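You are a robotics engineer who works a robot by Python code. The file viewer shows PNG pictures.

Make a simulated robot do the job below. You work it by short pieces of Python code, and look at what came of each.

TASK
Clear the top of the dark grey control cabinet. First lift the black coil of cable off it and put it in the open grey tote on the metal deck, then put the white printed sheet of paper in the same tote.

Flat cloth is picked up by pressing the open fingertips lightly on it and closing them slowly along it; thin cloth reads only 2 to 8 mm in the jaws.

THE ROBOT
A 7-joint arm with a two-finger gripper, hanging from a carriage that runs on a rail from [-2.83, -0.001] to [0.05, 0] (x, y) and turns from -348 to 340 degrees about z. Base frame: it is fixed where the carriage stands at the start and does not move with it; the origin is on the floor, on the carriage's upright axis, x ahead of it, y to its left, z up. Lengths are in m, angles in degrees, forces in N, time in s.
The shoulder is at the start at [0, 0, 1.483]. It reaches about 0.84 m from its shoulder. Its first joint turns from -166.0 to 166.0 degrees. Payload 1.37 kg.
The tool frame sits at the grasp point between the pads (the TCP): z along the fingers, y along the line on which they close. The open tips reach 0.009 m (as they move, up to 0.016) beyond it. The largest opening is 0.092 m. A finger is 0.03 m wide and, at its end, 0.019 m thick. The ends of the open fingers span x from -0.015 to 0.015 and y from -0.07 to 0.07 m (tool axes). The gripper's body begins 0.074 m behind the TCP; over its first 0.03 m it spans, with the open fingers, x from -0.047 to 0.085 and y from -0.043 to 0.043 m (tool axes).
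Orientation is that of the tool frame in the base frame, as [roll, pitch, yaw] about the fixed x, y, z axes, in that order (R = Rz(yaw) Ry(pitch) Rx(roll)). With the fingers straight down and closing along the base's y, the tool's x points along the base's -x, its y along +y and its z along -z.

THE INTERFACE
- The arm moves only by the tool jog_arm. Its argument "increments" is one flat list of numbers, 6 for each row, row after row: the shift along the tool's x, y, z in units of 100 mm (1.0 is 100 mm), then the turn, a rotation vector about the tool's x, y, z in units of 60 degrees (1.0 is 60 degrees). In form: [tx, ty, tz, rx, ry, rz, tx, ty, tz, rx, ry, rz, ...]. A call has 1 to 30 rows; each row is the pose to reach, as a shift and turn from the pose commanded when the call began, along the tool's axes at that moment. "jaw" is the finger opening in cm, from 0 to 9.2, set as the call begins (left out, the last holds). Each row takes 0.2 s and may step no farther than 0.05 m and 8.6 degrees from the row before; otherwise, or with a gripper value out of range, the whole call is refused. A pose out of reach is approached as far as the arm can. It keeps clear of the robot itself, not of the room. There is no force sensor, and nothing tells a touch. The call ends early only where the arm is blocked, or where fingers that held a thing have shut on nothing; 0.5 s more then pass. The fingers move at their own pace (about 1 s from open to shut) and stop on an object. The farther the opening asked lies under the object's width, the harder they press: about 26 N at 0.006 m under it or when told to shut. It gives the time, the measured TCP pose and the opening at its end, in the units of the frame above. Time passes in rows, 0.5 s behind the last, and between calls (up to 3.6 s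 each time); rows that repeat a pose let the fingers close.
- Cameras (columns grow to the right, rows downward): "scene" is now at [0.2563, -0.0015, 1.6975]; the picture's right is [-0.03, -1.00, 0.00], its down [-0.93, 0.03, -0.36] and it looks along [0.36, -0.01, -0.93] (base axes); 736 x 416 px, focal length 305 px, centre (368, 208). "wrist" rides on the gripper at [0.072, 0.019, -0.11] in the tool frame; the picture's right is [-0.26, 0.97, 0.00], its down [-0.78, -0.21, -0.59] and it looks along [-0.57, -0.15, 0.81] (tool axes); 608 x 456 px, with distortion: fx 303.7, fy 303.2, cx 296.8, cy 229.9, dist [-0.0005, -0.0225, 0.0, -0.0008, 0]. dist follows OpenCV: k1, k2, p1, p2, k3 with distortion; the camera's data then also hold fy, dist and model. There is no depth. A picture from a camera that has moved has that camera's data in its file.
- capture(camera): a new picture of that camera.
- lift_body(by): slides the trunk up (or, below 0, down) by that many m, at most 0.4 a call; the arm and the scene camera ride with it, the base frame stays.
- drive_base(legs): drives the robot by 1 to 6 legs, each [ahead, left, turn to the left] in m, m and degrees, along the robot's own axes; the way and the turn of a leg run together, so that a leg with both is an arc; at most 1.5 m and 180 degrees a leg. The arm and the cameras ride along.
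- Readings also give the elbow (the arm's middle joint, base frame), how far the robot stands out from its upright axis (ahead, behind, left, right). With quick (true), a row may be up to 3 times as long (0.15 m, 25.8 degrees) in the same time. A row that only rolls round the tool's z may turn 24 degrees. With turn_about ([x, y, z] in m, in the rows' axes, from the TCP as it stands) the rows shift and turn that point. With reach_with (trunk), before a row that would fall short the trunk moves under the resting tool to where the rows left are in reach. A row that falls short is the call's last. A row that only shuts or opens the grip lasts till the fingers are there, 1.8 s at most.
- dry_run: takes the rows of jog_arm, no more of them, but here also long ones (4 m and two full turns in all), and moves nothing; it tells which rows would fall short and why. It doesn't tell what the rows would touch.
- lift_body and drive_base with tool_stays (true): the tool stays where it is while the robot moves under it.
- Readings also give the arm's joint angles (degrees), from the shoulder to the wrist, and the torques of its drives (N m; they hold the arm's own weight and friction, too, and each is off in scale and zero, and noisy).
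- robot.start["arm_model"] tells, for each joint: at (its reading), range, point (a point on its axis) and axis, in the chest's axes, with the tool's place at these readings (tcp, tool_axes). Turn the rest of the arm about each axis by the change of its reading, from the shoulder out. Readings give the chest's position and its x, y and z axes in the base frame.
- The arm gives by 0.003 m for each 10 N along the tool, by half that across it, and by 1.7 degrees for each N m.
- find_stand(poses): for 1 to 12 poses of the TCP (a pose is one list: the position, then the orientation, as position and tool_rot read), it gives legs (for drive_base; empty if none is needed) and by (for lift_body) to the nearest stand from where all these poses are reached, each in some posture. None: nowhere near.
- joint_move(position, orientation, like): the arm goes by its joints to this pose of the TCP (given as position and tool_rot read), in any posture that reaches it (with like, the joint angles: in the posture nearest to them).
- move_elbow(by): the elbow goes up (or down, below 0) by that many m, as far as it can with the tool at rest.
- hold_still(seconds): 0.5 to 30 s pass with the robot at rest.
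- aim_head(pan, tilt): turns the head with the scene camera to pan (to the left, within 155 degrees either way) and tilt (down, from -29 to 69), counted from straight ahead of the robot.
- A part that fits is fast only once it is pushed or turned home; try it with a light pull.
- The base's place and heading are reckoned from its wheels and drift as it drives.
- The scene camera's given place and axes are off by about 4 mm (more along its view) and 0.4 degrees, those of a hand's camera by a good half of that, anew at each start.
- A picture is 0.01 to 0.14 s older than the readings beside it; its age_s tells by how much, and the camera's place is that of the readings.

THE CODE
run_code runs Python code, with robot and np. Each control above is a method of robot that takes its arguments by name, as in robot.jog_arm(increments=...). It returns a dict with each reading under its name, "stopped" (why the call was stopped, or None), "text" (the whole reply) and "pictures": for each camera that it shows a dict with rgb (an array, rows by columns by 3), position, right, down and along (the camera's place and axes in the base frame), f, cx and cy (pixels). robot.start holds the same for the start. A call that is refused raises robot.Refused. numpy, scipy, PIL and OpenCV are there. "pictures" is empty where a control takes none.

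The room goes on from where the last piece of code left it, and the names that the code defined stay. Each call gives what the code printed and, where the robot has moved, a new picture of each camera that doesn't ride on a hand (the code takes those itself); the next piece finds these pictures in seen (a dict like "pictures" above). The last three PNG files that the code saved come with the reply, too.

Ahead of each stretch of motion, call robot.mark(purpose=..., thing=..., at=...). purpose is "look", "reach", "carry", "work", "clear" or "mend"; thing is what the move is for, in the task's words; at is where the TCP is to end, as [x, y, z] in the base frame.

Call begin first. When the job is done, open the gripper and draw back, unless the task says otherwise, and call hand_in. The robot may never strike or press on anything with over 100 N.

Request:
begin()

```text
The code runs in /workdir/runs/start0.
clock: 0.0
position: [0.4314, -0.0101, 1.0821]
tool_rot: [-179.9, 0.0, 180.0]
gripper_width: 0.0916
joint angles: [-6.8, 15.7, 13.5, 85.9, 0.0, -115.1, 6.8]
joint torques: [0.67, 12.93, 10.55, 7.44, -0.94, -0.14, 0.01]
elbow: [0.1483, 0.0183, 1.2199]
trunk travel left (down, up): [-0.522, 0.138]
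robot x, y, heading: [-0.0021, -0.0034, 0.0]
stands out: [0.479, 0.094, 0.11, 0.112]
chest position: [0.0002, 0.0003, 1.4835]
chest axes: [[1.0, 0.0, 0.0], [0.0, 1.0, 0.0], [0.0, 0.0, 1.0]]
head pan, tilt: [-1.5, 68.8]
at 0 s; pictures: scene
```

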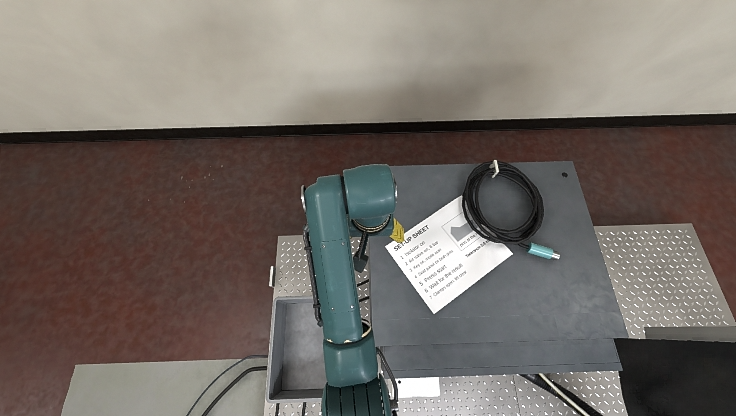

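```python
from PIL import Image
import json
print({k:v for k,v in robot.start.items() if k not in('pictures','text')})
def save(p,name,scale=1,crop=None):
    im=Image.fromarray(np.asarray(p['rgb']).astype(np.uint8))
    if crop: im=im.crop(crop)
    if scale!=1: im=im.resize((int(im.width*scale),int(im.height*scale)),Image.LANCZOS)
    im.save(name)
s0=robot.capture(camera='scene')['pictures']['scene']
w0=robot.capture(camera='wrist')['pictures']['wrist']
for p in (s0,w0): print({k:v for k,v in p.items() if k!='rgb'})
save(s0,'s0.png',2); save(w0,'w0.png',2); save(s0,'s0c.png',4,(360,140,640,350))
```

```text
{'stopped': None, 'clock': 0.0, 'position': [0.4314, -0.0101, 1.0821], 'tool_rot': [-179.9, 0.0, 180.0], 'gripper_width': 0.0916, 'joint angles': [-6.8, 15.7, 13.5, 85.9, 0.0, -115.1, 6.8], 'joint torques': [0.67, 12.93, 10.55, 7.44, -0.94, -0.14, 0.01], 'elbow': [0.1483, 0.0183, 1.2199], 'trunk travel left (down, up)': [-0.522, 0.138], 'robot x, y, heading': [-0.0021, -0.0034, 0.0], 'stands out': [0.479, 0.094, 0.11, 0.112], 'chest position': [0.0002, 0.0003, 1.4835], 'chest axes': [[1.0, 0.0, 0.0], [0.0, 1.0, 0.0], [0.0, 0.0, 1.0]], 'head pan, tilt': [-1.5, 68.8], 'arm_model': {'at': [-6.77, 15.68, 13.5, 85.87, -0.01, -115.06, 6.77], 'range': [[-164.0, 164.0], [-66.0, 124.0], [-26.0, 95.0], [2.0, 147.0], [-164.0, 164.0], [-115.0, 115.0], [-172.0, 172.0]], 'point': [[0.0, 0.0, 0.0983], [0.0, 0.0, 0.0], [0.0418, 0.005, -0.1501], [0.1477, 0.0175, -0.269], [0.2463, 0.0293, -0.2613], [0.4316, -0.0096, -0.1774], [0.4316, -0.0096, -0.2474]], 'axis': [[0.0, 0.0, -1.0], [0.1179, -0.993, 0.0], [0.1179, -0.993, 0.0], [0.1179, -0.993, 0.0], [0.8995, 0.1068, 0.4236], [0.1179, -0.993, 0.0001], [0.0, -0.0001, -1.0]], 'slides': [False, False, False, False, False, False, False],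 'tcp': [0.4316, -0.0096, -0.4004], 'tool_axes': [[-1.0, 0.0, 0.0], [0.0, 1.0, -0.0001], [0.0, -0.0001, -1.0]]}}
{'position': array([ 2.5630e-01, -1.5000e-03,  1.6975e+00]), 'right': array([-0.0268, -0.9996,  0.    ]), 'down': array([-0.9317,  0.025 , -0.3624]), 'along': array([ 0.3622, -0.0097, -0.932 ]), 'f': 304.7, 'cx': 368.0, 'cy': 208.0, 'age_s': 0.026}
{'position': array([0.3603, 0.0101, 1.1944]), 'right': array([ 2.629e-01,  9.649e-01, -4.000e-04]), 'down': array([ 0.78  , -0.2122,  0.5887]), 'along': array([ 0.5679, -0.155 , -0.8084]), 'f': 303.7, 'cx': 296.8, 'cy': 229.9, 'fy': 303.2, 'dist': array([-0.0005, -0.0225,  0.    , -0.0008,  0.    ]), 'model': 'radial', 'age_s': 0.041}
at 0 s; pictures: s0.png, w0.png, s0c.png
```

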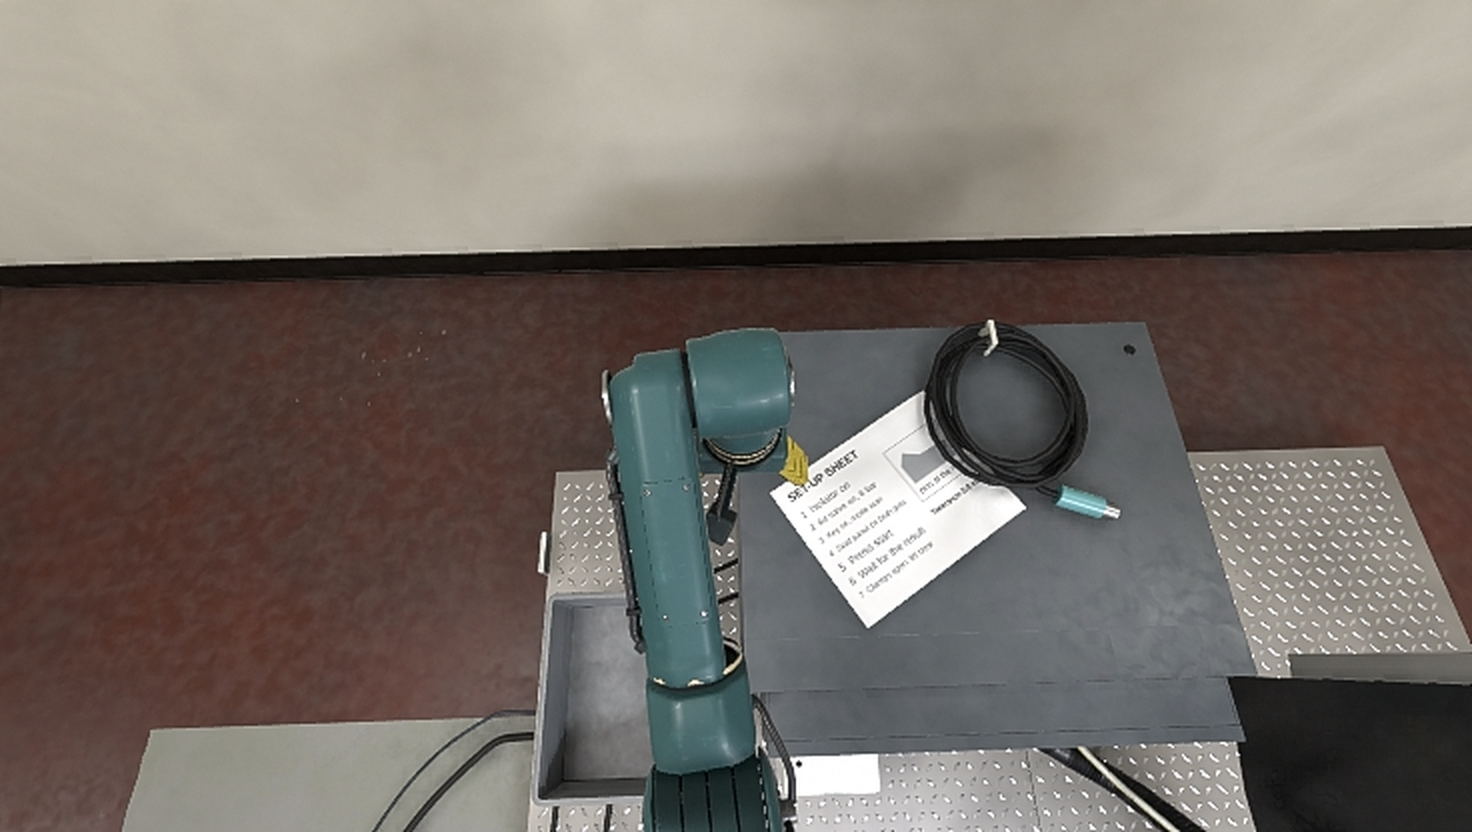

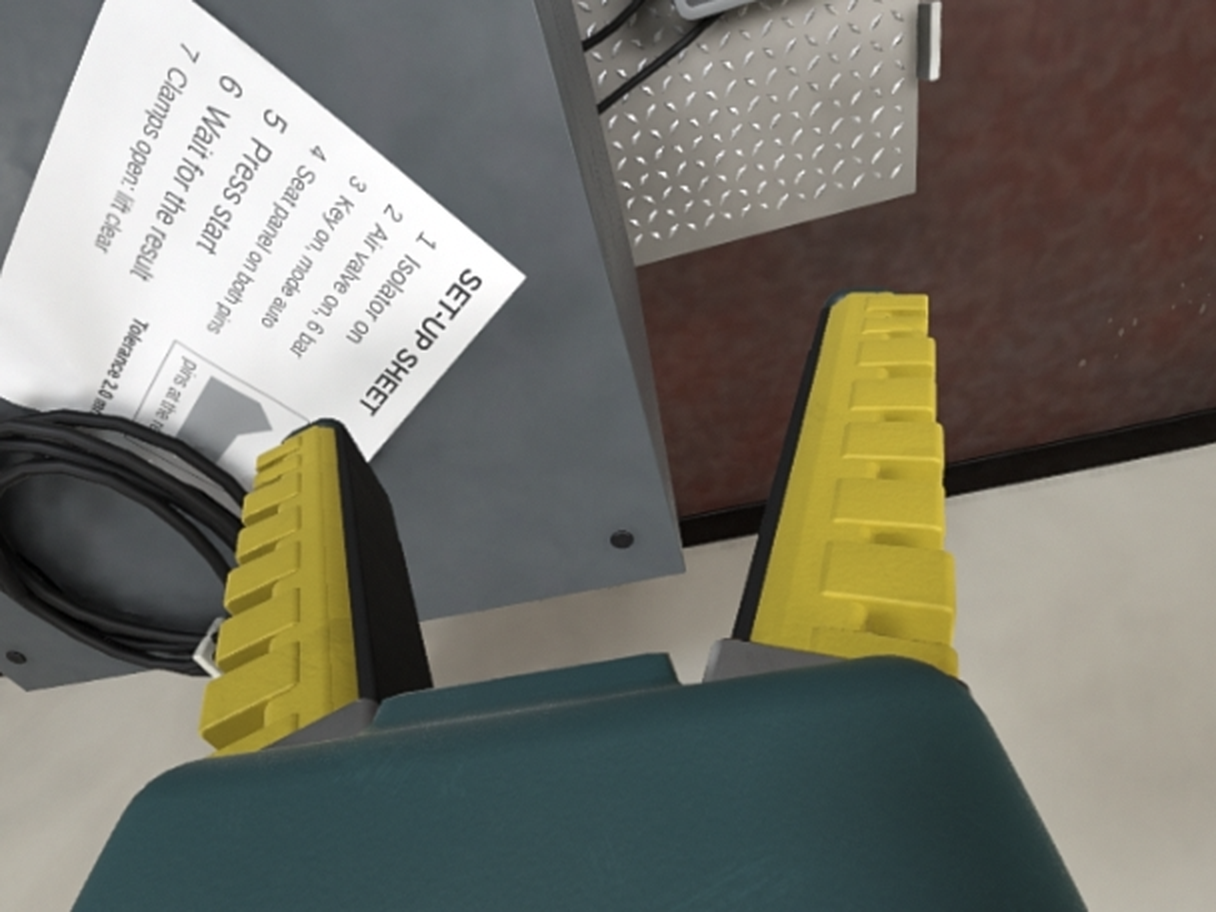

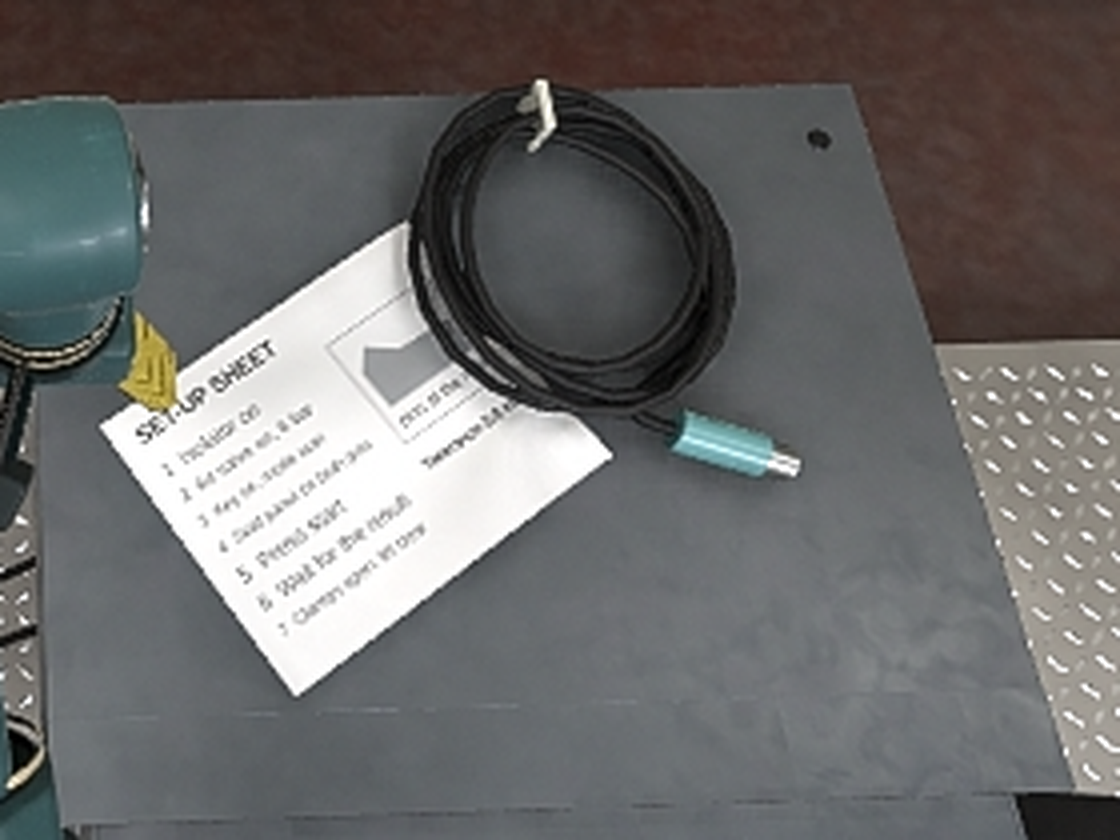

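```python
import cv2
from scipy.spatial.transform import Rotation as Rot
def ray(p,u,v):
    if 'dist' in p:
        K=np.array([[p['f'],0,p['cx']],[0,p['fy'],p['cy']],[0,0,1]])
        x,y=cv2.undistortPoints(np.array([[[u,v]]],float),K,np.array(p['dist']))[0,0]
    else: x,y=(u-p['cx'])/p['f'],(v-p['cy'])/p['f']
    d=x*np.array(p['right'])+y*np.array(p['down'])+np.array(p['along'])
    return np.array(p['position'],float),d/np.linalg.norm(d)
def tri(*obs):
    A=np.zeros((3,3));b=np.zeros(3);rs=[ray(*o) for o in obs]
    for o,d in rs:
        M=np.eye(3)-np.outer(d,d);A+=M;b+=M@o
    X=np.linalg.solve(A,b)
    return X.round(4),[round(float(np.linalg.norm(np.cross(X-o,d))),4) for o,d in rs]
def onz(p,u,v,z):
    o,d=ray(p,u,v);return (o+d*(z-o[2])/d[2]).round(4)
def proj(p,X):
    X=np.array(X,float)-p['position'];c=np.array([X@p['right'],X@p['down'],X@p['along']])
    x,y=c[0]/c[2],c[1]/c[2]
    if 'dist' in p:
        k1,k2,p1,p2,k3=p['dist'];r2=x*x+y*y;f=1+k1*r2+k2*r2*r2
        x,y=x*f+2*p1*x*y+p2*(r2+2*x*x),y*f+p1*(r2+2*y*y)+2*p2*x*y
        return np.array([p['cx']+p['f']*x,p['cy']+p['fy']*y])
    return np.array([p['cx']+p['f']*x,p['cy']+p['f']*y])
print('TL',tri((s0,384.75,245.5),(w0,263,138.5)))
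print('bolt',tri((s0,564.75,174.75),(w0,8,328.5)))
print('corner',tri((s0,572.5,161.25),(w0,13.5,345)))
print('box corner',tri((s0,360+404/4,140+443/4),(w0,88,170)))
print('deck corner',tri((s0,278,236),(w0,458,95.5)))
save(s0,'s0t.png',5,(250,220,450,416)); save(w0,'w0t.png',4,(270,0,500,150))
```

```text
TL (array([ 0.4627, -0.0546,  0.8691]), [0.0024, 0.0024])
bolt (array([ 0.6696, -0.6146,  0.8665]), [0.0025, 0.0025])
corner (array([ 0.7179, -0.6537,  0.863 ]), [0.0022, 0.0022])
box corner (array([ 0.443 , -0.2637,  0.8697]), [0.0014, 0.0014])
deck corner (array([0.7257, 0.4727, 0.1067]), [0.0006, 0.0006])
at 0 s; pictures: s0t.png, w0t.png
```

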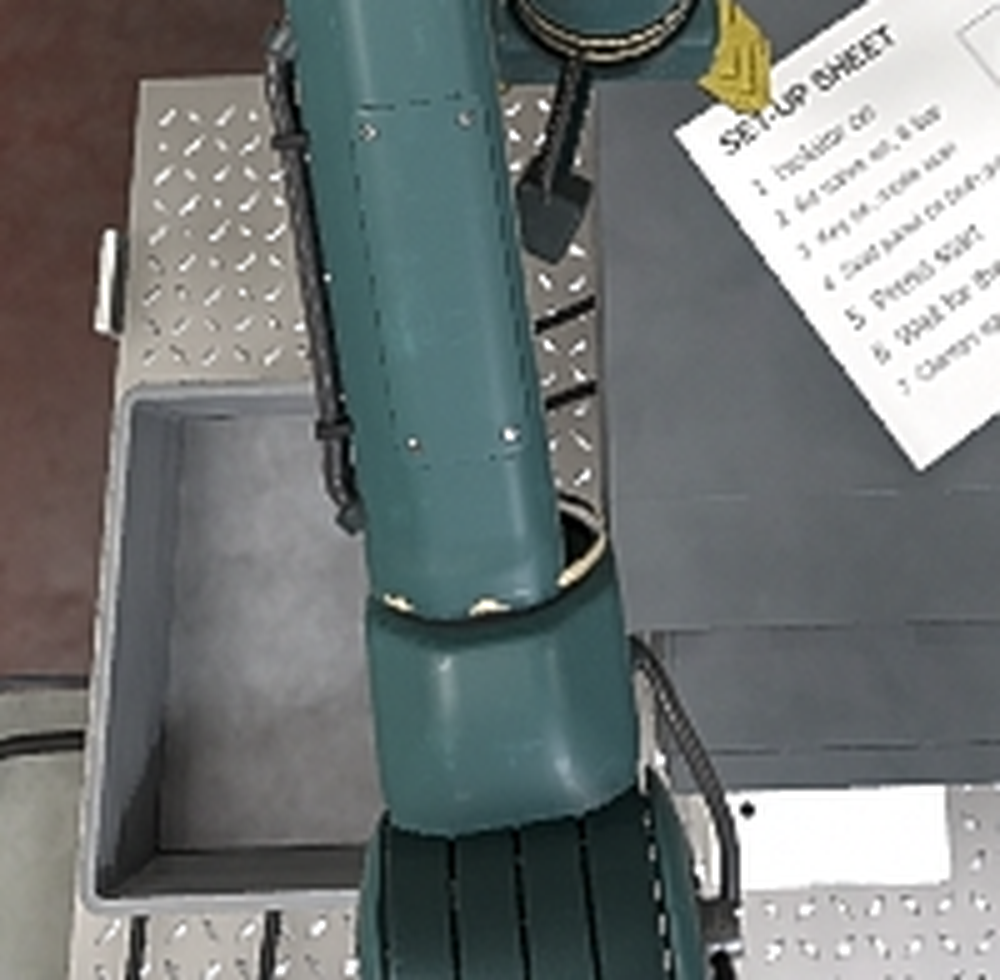

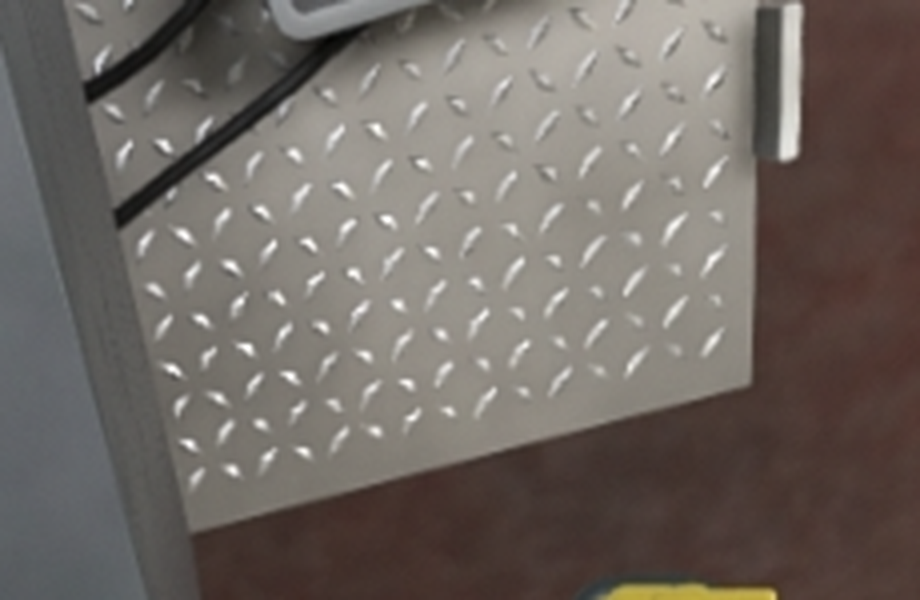

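```python
Z=0.867
c=lambda x,y:(360+x/4,140+y/4)
for n,px in dict(TL=(99,422),BL=(297,697),BR=(613,457),top=(408,221)).items(): print(n,onz(s0,*c(*px),Z))
for n,px in dict(L=(408,240),Li=(470,230),R=(737,275),Ri=(692,265),T=(540,85),Ti=(540,135),B=(585,415),Bi=(585,362),plug0=(680,432),plug1=(800,467)).items(): print(n,onz(s0,*c(*px),Z+0.02))
for n,px in dict(nl=(372,346),nr=(628,338),fr=(572.5,161.25),l2=(369,240)).items(): print(n,onz(s0,*px,Z))
print('fl',onz(w0,342,286,Z))
t=lambda x,y:(250+x/5,220+y/5)
for z in (0.22,0.27,0.32):
    print(z,[onz(s0,*t(*px),z) for px in [(120,388),(80,910)]],onz(w0,270+280/4,40/4,z))
print('floor',[onz(s0,*t(*px),0.11) for px in [(198,418),(160,848)]])
```

```text
TL [ 0.4655 -0.0539  0.867 ]
BL [ 0.281  -0.1728  0.867 ]
BR [ 0.4313 -0.4074  0.867 ]
top [ 0.6122 -0.2906  0.867 ]
L [ 0.5888 -0.2815  0.887 ]
Li [ 0.5954 -0.3274  0.887 ]
R [ 0.5555 -0.5122  0.887 ]
Ri [ 0.564  -0.4819  0.887 ]
T [ 0.7131 -0.3993  0.887 ]
Ti [ 0.6708 -0.3918  0.887 ]
B [ 0.4565 -0.3843  0.887 ]
Bi [ 0.4941 -0.3915  0.887 ]
plug0 [ 0.443  -0.4465  0.887 ]
plug1 [ 0.417  -0.5218  0.887 ]
nl [ 0.2107 -0.0102  0.867 ]
nr [ 0.2118 -0.6527  0.867 ]
fr [ 0.718  -0.6501  0.867 ]
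l2 [ 0.4825 -0.0104  0.867 ]
fl [ 0.712  -0.0136  0.867 ]
0.22 [array([0.3936, 0.4339, 0.22  ]), array([-0.0258,  0.4316,  0.22  ])] [0.3884 0.1193 0.22  ]
0.27 [array([0.3889, 0.4191, 0.27  ]), array([-0.0163,  0.417 ,  0.27  ])] [0.387  0.1137 0.27  ]
0.32 [array([0.3843, 0.4044, 0.32  ]), array([-0.0067,  0.4023,  0.32  ])] [0.3855 0.1081 0.32  ]
floor [array([0.3729, 0.3861, 0.11  ]), array([-3.000e-04,  3.958e-01,  1.100e-01])]
at 0 s; pictures: none, as the robot has not moved
```

```python
AM=robot.start['arm_model']
from scipy.optimize import least_squares
def fk(q,chest=(0,0,1.4835),head=0):
    T=np.eye(4);pts=[]
    for i in range(7):
        a=np.array(AM['axis'][i]);a=a/np.linalg.norm(a);p=np.array(AM['point'][i])
        pts.append((T@np.r_[p,1])[:3])
        R=Rot.from_rotvec(a*np.radians(q[i]-AM['at'][i])).as_matrix()
        M=np.eye(4);M[:3,:3]=R;M[:3,3]=p-R@p;T=T@M
    Rh=Rot.from_euler('z',head,degrees=True).as_matrix()
    P=Rh@(T@np.r_[AM['tcp'],1])[:3]+chest
    return P,Rh@T[:3,:3]@np.array(AM['tool_axes']).T,np.array(pts)@Rh.T+chest
rng=np.array(AM['range'])
def ik(P,R,chest,q0=None,head=0):
    q0=np.clip(np.array(AM['at'] if q0 is None else q0,float),rng[:,0]+.1,rng[:,1]-.1)
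    def f(q):
        p,r,_=fk(q,chest,head)
        return np.r_[(p-P)*100,Rot.from_matrix(r@R.T).as_rotvec()*20,(q-q0)*1e-4]
    s=least_squares(f,q0,bounds=(rng[:,0],rng[:,1]))
    p,r,pts=fk(s.x,chest,head)
    return s.x.round(1),round(float(np.linalg.norm(p-P)),4),round(float(np.degrees(Rot.from_matrix(r@R.T).magnitude())),1),pts.round(3)
R0=np.diag([-1.,1,-1])
def Rz(a): return Rot.from_euler('z',a,degrees=True).as_matrix()
def ori(yaw,tilt=0,tdir=0):
    # fingers down, turned by yaw; fingers leaned by tilt toward the direction tdir
    ax=np.array([np.sin(np.radians(tdir)),-np.cos(np.radians(tdir)),0])
    return Rot.from_rotvec(ax*np.radians(tilt)).as_matrix()@Rz(yaw)@R0
def rpy(R): return Rot.from_matrix(R).as_euler('xyz',degrees=True).round(2).tolist()
for name,P,R in [('near',[0.503,-0.34,0.885],ori(53)),('L',[0.64,-0.32,0.885],ori(-35,25,-35)),('sheet',[0.448,-0.23,0.877],ori(-57)),('tote',[0.13,0.2,0.17],ori(135)),('tote',[0.13,0.2,0.2],ori(135)),('tote',[0.19,0.27,0.23],ori(90))]:
    print(name,robot.find_stand(poses=[list(P)+rpy(R)])['text'])
    for ch in ([(0,0,1.35),(0,0,1.25),(0.05,0,1.3),(0.05,0,1.2)] if P[2]>.5 else [(0,0,.962),(0.05,0,.962)]):
        r=ik(np.array(P),R,ch);print('   ',ch,r[:3],r[3][3])
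```

```text
near legs: [[0.0468, 0.0, 0.0]]
by: -0.3
    (0, 0, 1.35) (array([ 28. ,  67.3, -12.7,  19.5,  -0.4, -68.2, -80.9]), 0.021, 5.9) [ 0.257 -0.137  1.228]
    (0, 0, 1.25) (array([ 28.3,  76.6, -12.7,  19.5,  -0.1, -81.8, -81.2]), 0.0053, 1.6) [ 0.27  -0.145  1.177]
    (0.05, 0, 1.3) (array([ 30.8,  55.3,  -4.1,  39.1,  -0. , -90.4, -83.8]), 0.0, 0.0) [ 0.283 -0.139  1.141]
    (0.05, 0, 1.2) (array([  30.8,   53.5,    3.7,   50.7,   -0. , -107.8,  -83.8]), 0.0, 0.0) [ 0.286 -0.141  1.052]
L legs: [[0.0468, 0.0, 0.0]]
by: -0.4
    (0, 0, 1.35) (array([ 19.6,  64.8, -12.7,  17.9,  -9.5, -38.3,  20.6]), 0.0462, 7.9) [ 0.269 -0.096  1.216]
    (0, 0, 1.25) (array([ 19.7,  74.2, -12.7,  18.1,  -8.1, -51.1,  18.6]), 0.0196, 4.4) [ 0.286 -0.102  1.164]
    (0.05, 0, 1.3) (array([ 21.4,  69.5, -12.7,  18.2,  -7.4, -50.2,  17. ]), 0.0028, 0.6) [ 0.325 -0.108  1.189]
    (0.05, 0, 1.2) (array([ 21.4,  58.5,  -1.5,  43.3,  -5.9, -76. ,  13.7]), 0.0, 0.0) [ 0.313 -0.103  1.063]
sheet legs: [[0.0468, 0.0, 0.0]]
by: -0.2
    (0, 0, 1.35) (array([ 20.3,  34.1,   1.7,  58.1,  -0. , -93.9,  36.7]), 0.0, 0.0) [ 0.194 -0.072  1.115]
    (0, 0, 1.25) (array([  20.3,   32.9,    9.4,   68.8,   -0. , -111.1,   36.7]), 0.0, 0.0) [ 0.202 -0.075  1.028]
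    (0.05, 0, 1.3) (array([  22.5,   21.5,    9.9,   77.2,   -0. , -108.6,   34.5]), 0.0, 0.0) [ 0.206 -0.064  1.04 ]
    (0.05, 0, 1.2) (array([  22.5,    7.9,   56. ,   51.1,   -0. , -115. ,   34.5]), 0.0, 0.0) [ 0.213 -0.068  1.009]
tote legs: None
by: None
    (0, 0, 0.962) (array([-71.8,  21.9, -12.7,  19.6,  -0.1, -28.3, -63.1]), 0.0043, 0.5) [0.037 0.112 0.669]
    (0.05, 0, 0.962) (array([-84.5,  14.1, -12.9,  32.1,  -0. , -33.3, -50.5]), 0.0, 0.0) [0.057 0.076 0.656]
tote legs: None
by: None
    (0, 0, 0.962) (array([-71.6,   7.1, -10.8,  50. ,  -0. , -46.3, -63.4]), 0.0, 0.0) [0.014 0.042 0.65 ]
    (0.05, 0, 0.962) (array([-84.5,   2. , -10.4,  55.5,  -0. , -47.1, -50.5]), 0.0, 0.0) [0.052 0.017 0.647]
tote legs: None
by: None
    (0, 0, 0.962) (array([-65.4,  24.6, -11.5,  34.1,  -0. , -47.2, -24.6]), 0.0, 0.0) [0.056 0.122 0.677]
    (0.05, 0, 0.962) (array([-74. ,  15.1,  -9.8,  46.9,  -0. , -52.1, -16. ]), 0.0, 0.0) [0.075 0.086 0.66 ]
at 0 s; pictures: scene
```

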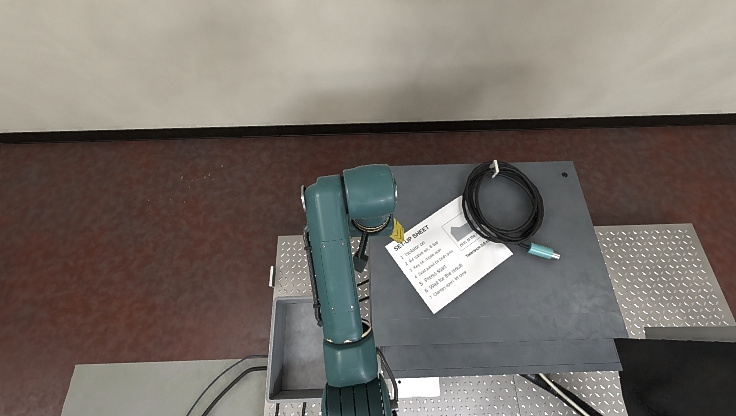

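```python
for P in ([0.13,0.2],[0.09,0.26],[0.19,0.27]):
    for z in (0.16,0.2,0.23,0.26,0.3,0.35,0.4):
        out=[]
        for R in (ori(135),ori(135,20,57)):
            r=robot.find_stand(poses=[P+[z]+rpy(R)]); out.append((r['legs'],r['by']))
        print(P,z,out)
save(w0,'w0c.png',6,(0,170,150,360))
save(s0,'s0r.png',5,(500,300,736,416))
```

```text
[0.13, 0.2] 0.16 [(None, None), (None, None)]
[0.13, 0.2] 0.2 [(None, None), (None, None)]
[0.13, 0.2] 0.23 [([[0.0468, 0.0, 0.0]], -0.5), ([[0.0468, 0.0, 0.0]], -0.5)]
[0.13, 0.2] 0.26 [([[0.0468, 0.0, 0.0]], -0.5), ([[0.0468, 0.0, 0.0]], -0.5)]
[0.13, 0.2] 0.3 [([[0.0468, 0.0, 0.0]], -0.5), ([], -0.5)]
[0.13, 0.2] 0.35 [([], -0.5), ([], -0.5)]
[0.13, 0.2] 0.4 [([], -0.5), ([], -0.4)]
[0.09, 0.26] 0.16 [(None, None), (None, None)]
[0.09, 0.26] 0.2 [(None, None), (None, None)]
[0.09, 0.26] 0.23 [(None, None), ([], -0.5)]
[0.09, 0.26] 0.26 [([[0.0468, 0.0, 0.0]], -0.5), ([], -0.5)]
[0.09, 0.26] 0.3 [([[0.0468, 0.0, 0.0]], -0.5), ([], -0.5)]
[0.09, 0.26] 0.35 [([], -0.5), ([], -0.5)]
[0.09, 0.26] 0.4 [([], -0.5), ([], -0.5)]
[0.19, 0.27] 0.16 [(None, None), (None, None)]
[0.19, 0.27] 0.2 [(None, None), (None, None)]
[0.19, 0.27] 0.23 [(None, None), (None, None)]
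[0.19, 0.27] 0.26 [([[0.0468, 0.0, 0.0]], -0.5), ([[0.0468, 0.0, 0.0]], -0.5)]
[0.19, 0.27] 0.3 [([[0.0468, 0.0, 0.0]], -0.5), ([[0.0468, 0.0, 0.0]], -0.5)]
[0.19, 0.27] 0.35 [([[0.0468, 0.0, 0.0]], -0.5), ([], -0.5)]
[0.19, 0.27] 0.4 [([], -0.5), ([], -0.5)]
at 0 s; pictures: scene, w0c.png, s0r.png
```

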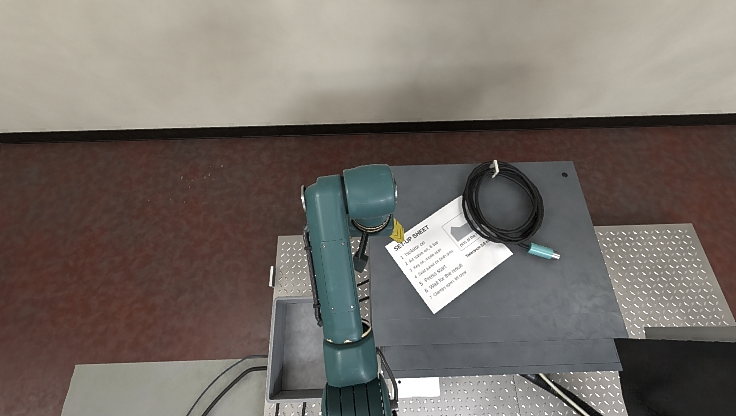

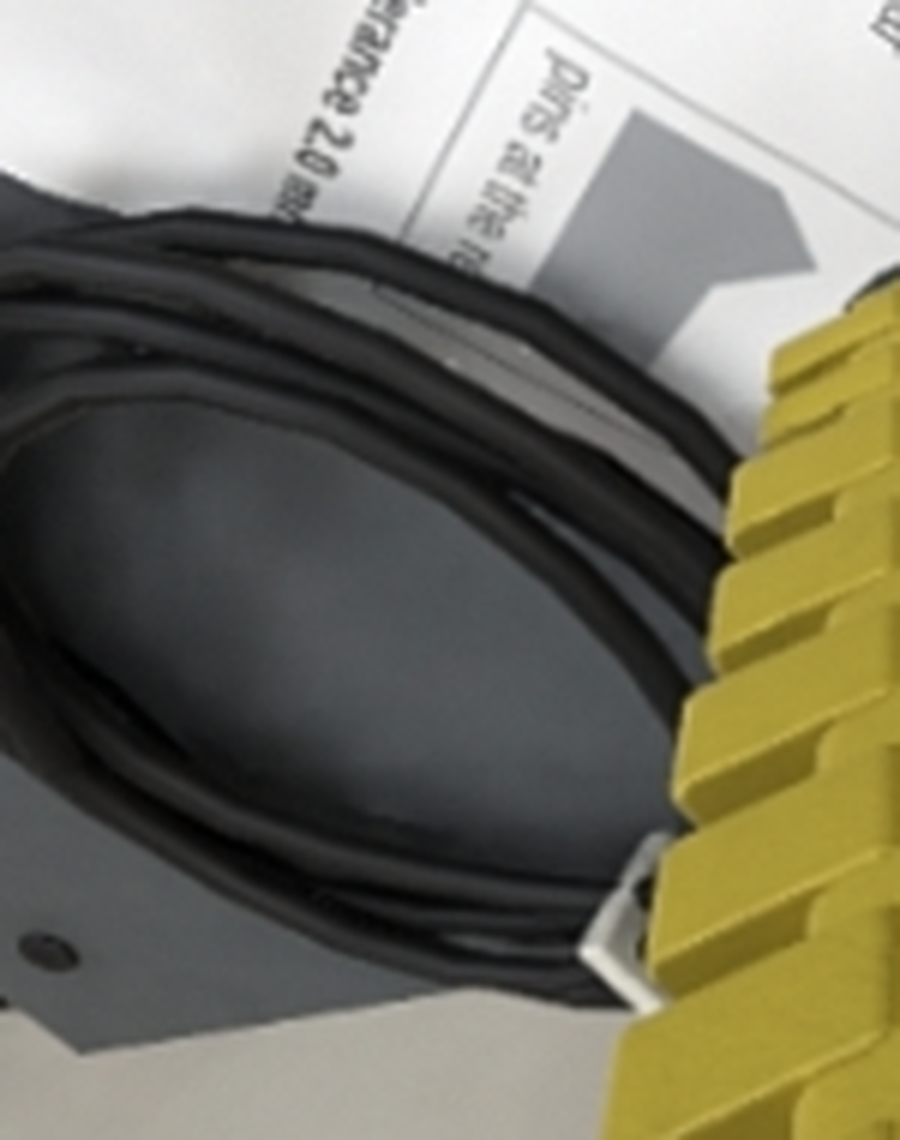

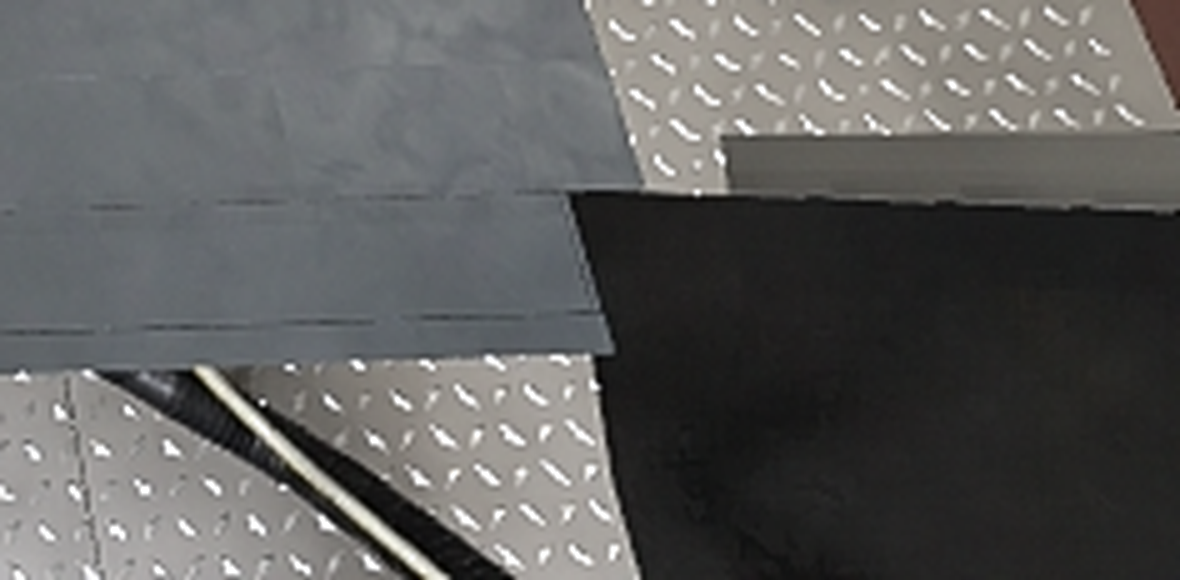

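```python
from scipy.spatial.transform import Slerp
def pose_of(r): return np.array(r['position'],float),Rot.from_euler('xyz',r['tool_rot'],degrees=True).as_matrix()
CMD=[np.array([0.4316,-0.0098,1.0826]),R0.copy()]
def rows_for(poses,base=None):
    P0,Rc=base or CMD
    out=[]
    for P,R in poses:
        out+=list(Rc.T@(np.array(P)-P0)/0.1)+list(np.degrees(Rot.from_matrix(Rc.T@R).as_rotvec())/60)
    return [float(x) for x in out]
def sample(fn,step=0.04,ang=8.0,ease=True,nmin=1):
    # fn(s)->(P,R), s in 0..1; rows evenly spaced in effort with a soft start and end
    ss=np.linspace(0,1,401);ps=[fn(s) for s in ss]
    d=[0]+[max(np.linalg.norm(b[0]-a[0])/step,np.degrees(Rot.from_matrix(a[1].T@b[1]).magnitude())/ang) for a,b in zip(ps,ps[1:])]
    cum=np.cumsum(d);L=cum[-1]
    n=max(nmin,int(np.ceil(L+(1 if ease else 0))))
    w=np.ones(n)
    if ease and n>1: w[0]=w[-1]=0.5
    return [fn(float(np.interp(t,cum,ss))) for t in np.cumsum(w)/w.sum()*L]
def line(P1,R1,base=None,**k):
    P0,Rc=base or CMD;sl=Slerp([0,1],Rot.from_matrix([Rc,R1]));P1=np.array(P1,float)
    return sample(lambda s:(P0+(P1-P0)*s,sl(s).as_matrix()),**k)
def show(r):
    print({k:r.get(k) for k in('stopped','clock','position','tool_rot','gripper_width','joint angles','joint torques','elbow','chest position','trunk travel left (down, up)')})
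def go(poses,**k):
    global last
    r=robot.jog_arm(increments=rows_for(poses),**k);last=r
    P,R=pose_of(r)
    if r['stopped'] or np.linalg.norm(P-poses[-1][0])>0.008: print('OFF',r['text']);CMD[:]=[P,R]
    else: CMD[:]=[np.array(poses[-1][0],float),poses[-1][1]]
    show(r);return r
G=np.array([0.576,-0.303,0.888]);RG=ori(-175,22,5)
PRE=G-0.14*RG[:,2]
P0=CMD[0].copy()
path=sample(lambda s:(P0+(PRE-P0)*s,ori(-175*s,22*s,5)),ang=8.3)
print(len(path),PRE)
print(robot.dry_run(increments=rows_for(path))['text'])
q=None
for P,R in path[::3]+[path[-1]]:
    r=ik(P,R,(0,0,1.4835),q);q=r[0];print(r[:3])
for P in (PRE,G):
    r=ik(P,RG,(0,0,1.23),q);print(r[:3],r[3][3])
```

```text
23 [ 0.52375465 -0.30757088  1.01780574]
every row is in reach
(array([  -5.8,   15.7,   13.3,   85.7,   -0. , -114.2,    9.8]), 0.0, 0.0)
(array([  -0.3,   16.6,   12.1,   84.1,    0.3, -109.4,   28.2]), 0.0, 0.0)
(array([   5.2,   18.4,   10.7,   81.5,    1.2, -104.2,   46.9]), 0.0, 0.0)
(array([ 10.5,  21. ,   9.1,  77.8,   2.5, -98.8,  65.7]), 0.0, 0.0)
(array([ 15.5,  24.7,   7.1,  72.8,   4.3, -92.9,  84.6]), 0.0, 0.0)
(array([ 20.2,  29.6,   4.7,  66.4,   6.5, -86.6, 103.5]), 0.0, 0.0)
(array([ 24.6,  36.3,   1.5,  57.7,   9.2, -79.4, 122.2]), 0.0, 0.0)
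(array([ 28.7,  46.3,  -3.3,  44.8,  12.5, -70.1, 139.9]), 0.0, 0.0)
(array([ 29.3,  48.7,  -4.5,  41.7,  13.2, -68.1, 142.7]), 0.0, 0.0)
(array([  29.3,   48.7,   16.6,   60.3,   12.7, -106.8,  151.4]), 0.0, 0.0) [ 0.238 -0.134  1.094]
(array([ 2.640e+01,  5.860e+01, -1.000e-01,  4.010e+01,  1.140e+01,
       -7.980e+01,  1.485e+02]), 0.0, 0.0) [ 0.255 -0.126  1.097]
at 0 s; pictures: scene
```

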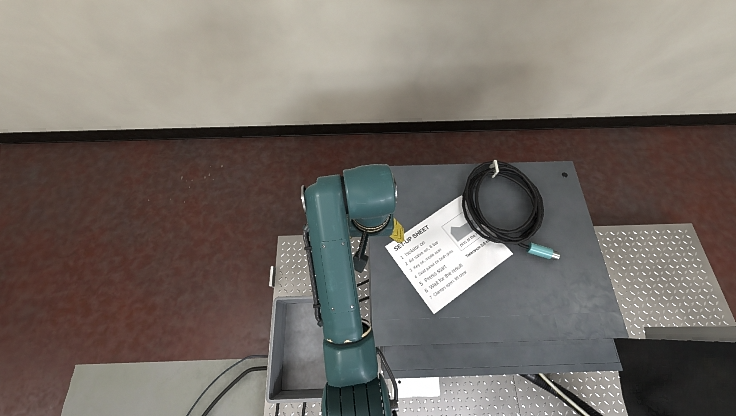

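```python
robot.mark(purpose='reach',thing='black coil of cable',at=G.tolist())
r=go(path,jaw=7.5)
s1=robot.capture(camera='scene')['pictures']['scene']
w1=robot.capture(camera='wrist')['pictures']['wrist']
save(w1,'w1.png',2);save(s1,'s1t.png',5,(250,220,450,416))
```

```text
{'stopped': None, 'clock': 5.0, 'position': [0.5229, -0.308, 1.0171], 'tool_rot': [180.0, -22.0, 5.1], 'gripper_width': 0.0752, 'joint angles': [29.4, 47.5, -2.0, 40.3, 13.2, -67.9, 142.5], 'joint torques': [0.51, 18.6, 12.58, 8.3, -0.73, 0.25, 0.01], 'elbow': [0.2155, -0.1212, 1.2934], 'chest position': [0.0002, 0.0003, 1.4834], 'trunk travel left (down, up)': [-0.522, 0.138]}
at 5 s; pictures: scene, w1.png, s1t.png
```

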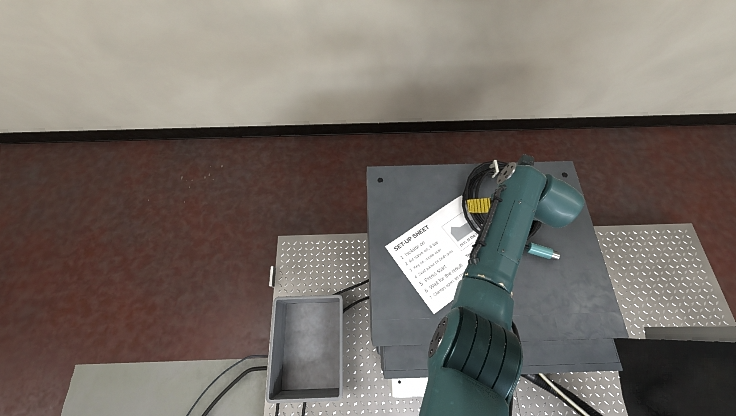

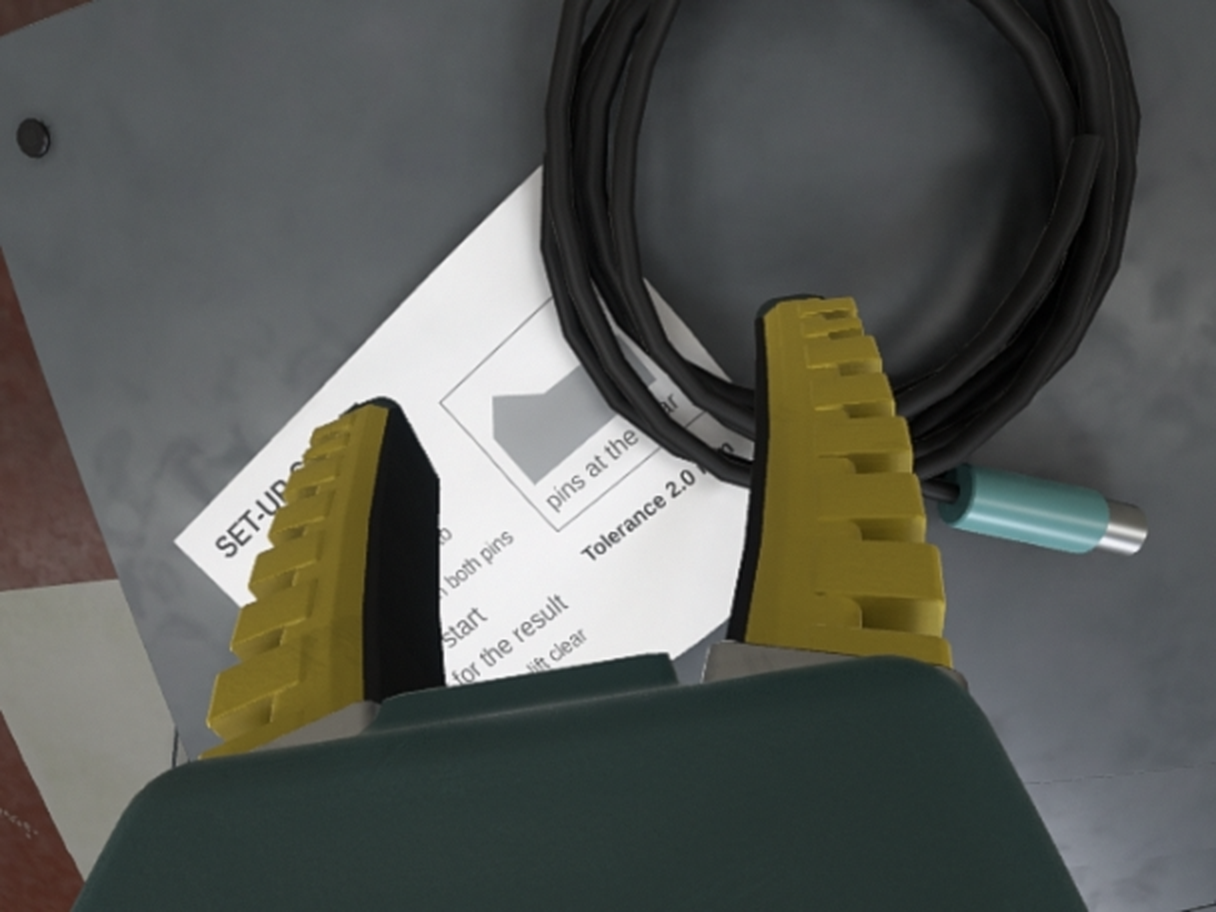

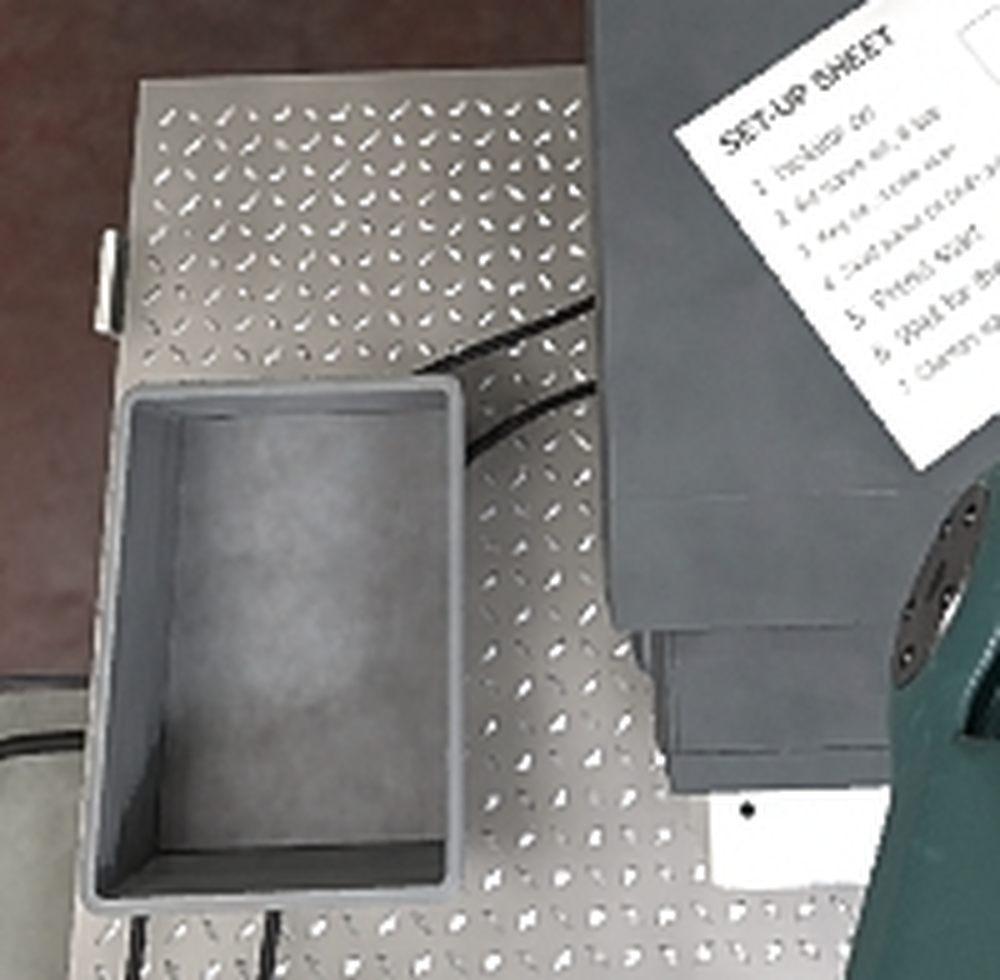

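```python
print('TL',tri((s0,384.75,245.5),(w0,263,138.5),(w1,87,271)),tri((w0,263,138.5),(w1,87,271)))
print('box corner',tri((w0,88,170),(w1,279,265.5)))
print('grey corner',tri((w0,632/6,170+108/6),(w1,267.5,243)))
print('grey corner2',tri((w0,818/6,170+268/6),(w1,246,197.5)))
print('boltL',tri((w0,311,269.5),(w1,16.5,68.5),(s1,380.5,180.5)),tri((w0,311,269.5),(w1,16.5,68.5)))
print('tote corner',tri((s1,*t(459,379)),(w0,270+283/4,35/4)))
print('plug tip',tri((s0,*c(800,467)),(w1,571,265)))
for z in (0.875,0.885,0.895,0.905):
    print(z,[onz(w1,u/2,v/2,z)[:2] for u,v in [(542,190),(637,190),(1140,120),(1055,150),(1143,530)]],[onz(s0,*c(*px),z)[:2] for px in [(408,240),(470,230),(737,275),(692,265)]])
def overlay(p,pts,name,scale=2,col=(255,0,0)):
    im=cv2.resize(np.asarray(p['rgb']).astype(np.uint8),None,fx=scale,fy=scale,interpolation=cv2.INTER_CUBIC)
    im=(255*(im/255.)**0.7).astype(np.uint8)
    for X in pts:
        u=proj(p,X)*scale
        if np.all(np.abs(u)<1e4): cv2.circle(im,(int(u[0]),int(u[1])),2,col,-1)
    Image.fromarray(im).save(name)
C=np.array([0.582,-0.398,0.887])
ring=[C+rr*np.array([np.cos(a),np.sin(a),0]) for a in np.linspace(0,2*np.pi,60) for rr in (0.1,)]
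overlay(w1,ring+[G+RG[:,1]*d for d in(-.0375,0,.0375)],'o1.png');overlay(w0,ring,'o0.png')
```

```text
TL (array([ 0.4642, -0.0543,  0.8675]), [0.0013, 0.0034, 0.0021]) (array([ 0.4636, -0.0545,  0.8673]), [0.0028, 0.0028])
box corner (array([ 0.4446, -0.2633,  0.8674]), [0.0031, 0.0031])
grey corner (array([ 0.4699, -0.2566,  0.8696]), [0.003, 0.003])
grey corner2 (array([ 0.5158, -0.2441,  0.867 ]), [0.0036, 0.0036])
boltL (array([ 0.668 , -0.0505,  0.8683]), [0.0028, 0.0038, 0.0011]) (array([ 0.6686, -0.0506,  0.8684]), [0.0033, 0.0033])
tote corner (array([0.3832, 0.1089, 0.3291]), [0.0003, 0.0003])
plug tip (array([ 0.4188, -0.5269,  0.8759]), [0.0018, 0.0018])
0.875 [array([ 0.6021, -0.2834]), array([ 0.5952, -0.3226]), array([ 0.5895, -0.5185]), array([ 0.5829, -0.4857]), array([ 0.4185, -0.5258])] [array([ 0.5937, -0.2857]), array([ 0.6004, -0.3323]), array([ 0.56  , -0.5198]), array([ 0.5686, -0.489 ])]
0.885 [array([ 0.6002, -0.2849]), array([ 0.5935, -0.3227]), array([ 0.588 , -0.5114]), array([ 0.5817, -0.4798]), array([ 0.4234, -0.5184])] [array([ 0.5896, -0.2822]), array([ 0.5962, -0.3283]), array([ 0.5563, -0.5135]), array([ 0.5648, -0.4831])]
0.895 [array([ 0.5982, -0.2864]), array([ 0.5919, -0.3228]), array([ 0.5866, -0.5043]), array([ 0.5805, -0.4739]), array([ 0.4282, -0.5111])] [array([ 0.5855, -0.2788]), array([ 0.592 , -0.3242]), array([ 0.5526, -0.5072]), array([ 0.561 , -0.4771])]
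0.905 [array([ 0.5963, -0.2879]), array([ 0.5902, -0.3229]), array([ 0.5851, -0.4971]), array([ 0.5793, -0.4679]), array([ 0.433 , -0.5037])] [array([ 0.5814, -0.2753]), array([ 0.5878, -0.3202]), array([ 0.5489, -0.5009]), array([ 0.5572, -0.4712])]
at 5 s; pictures: o1.png, o0.png
```

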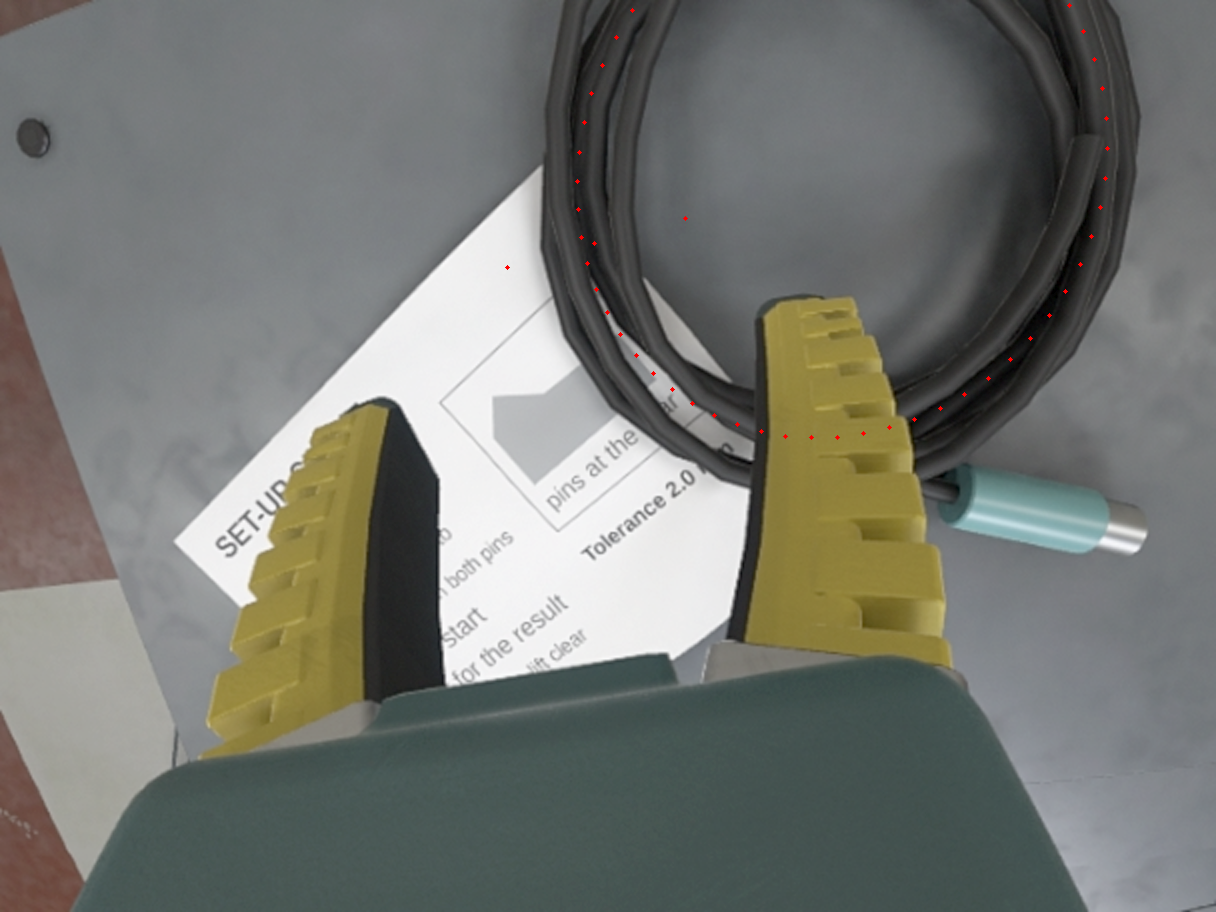

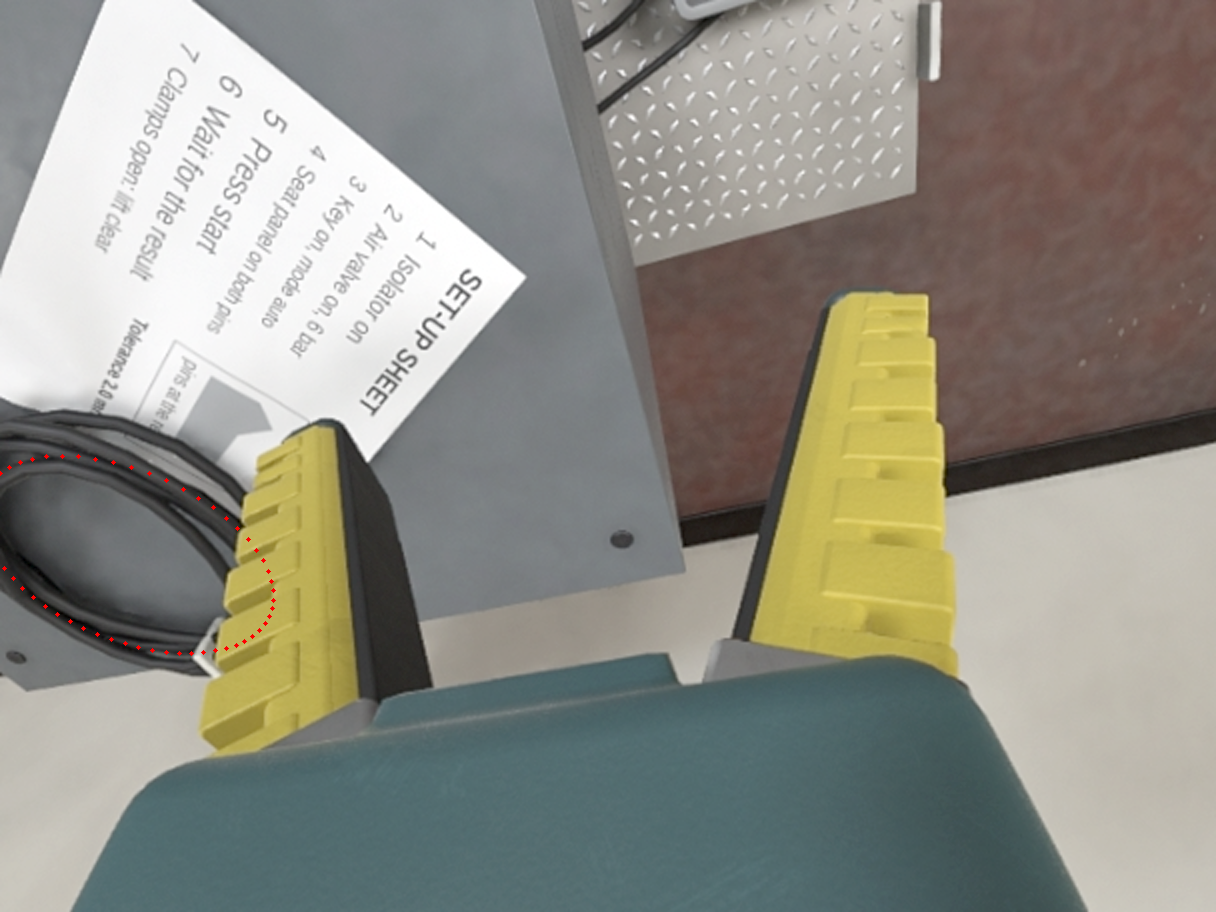

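```python
Pw1,Rw1=pose_of(r)
Pw0,Rw0=pose_of(robot.start)
def intool(p,P,R,u,v,x=0.015):
    o,d=ray(p,u,v);o=R.T@(o-P);d=R.T@d
    return (o+d*(x-o[0])/d[0]).round(4)
for n,px in dict(Rin=(848,293),Rout=(927,295),Rbase_in=(750,641),Rbase_out=(957,655),Lin=(335,428),Lout=(257,455),Lbase=(360,700)).items(): print('w0',n,intool(w0,Pw0,Rw0,px[0]/2,px[1]/2))
for n,px in dict(Rin=(777,304),Rout=(855,297),Rbase_in=(745,641),Lin=(388,408),Lout=(312,428)).items(): print('w1',n,intool(w1,Pw1,Rw1,px[0]/2,px[1]/2))
def bright(p,name,scale,crop,g=0.6):
    q=dict(p);q['rgb']=(255*(np.asarray(p['rgb'])/255.)**g);save(q,name,scale,crop)
bright(w1,'a.png',5,(240,0,460,240));bright(s0,'b.png',11,(455,150,565,265),0.5);bright(w0,'c.png',7,(0,190,140,350),0.5)
```

```text
w0 Rin [0.015  0.0576 0.0052]
w0 Rout [ 0.015   0.069  -0.0037]
w0 Rbase_in [ 0.015   0.022  -0.0715]
w0 Rbase_out [ 0.015   0.0406 -0.077 ]
w0 Lin [ 0.015  -0.0548  0.0012]
w0 Lout [ 0.015  -0.0727 -0.0025]
w0 Lbase [ 0.015  -0.0241 -0.0707]
w1 Rin [0.015  0.0435 0.0125]
w1 Rout [0.015  0.0577 0.0069]
w1 Rbase_in [ 0.015   0.0203 -0.0692]
w1 Lin [ 0.015  -0.0458  0.0086]
w1 Lout [ 0.015  -0.0651  0.008 ]
at 5 s; pictures: a.png, b.png, c.png
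```

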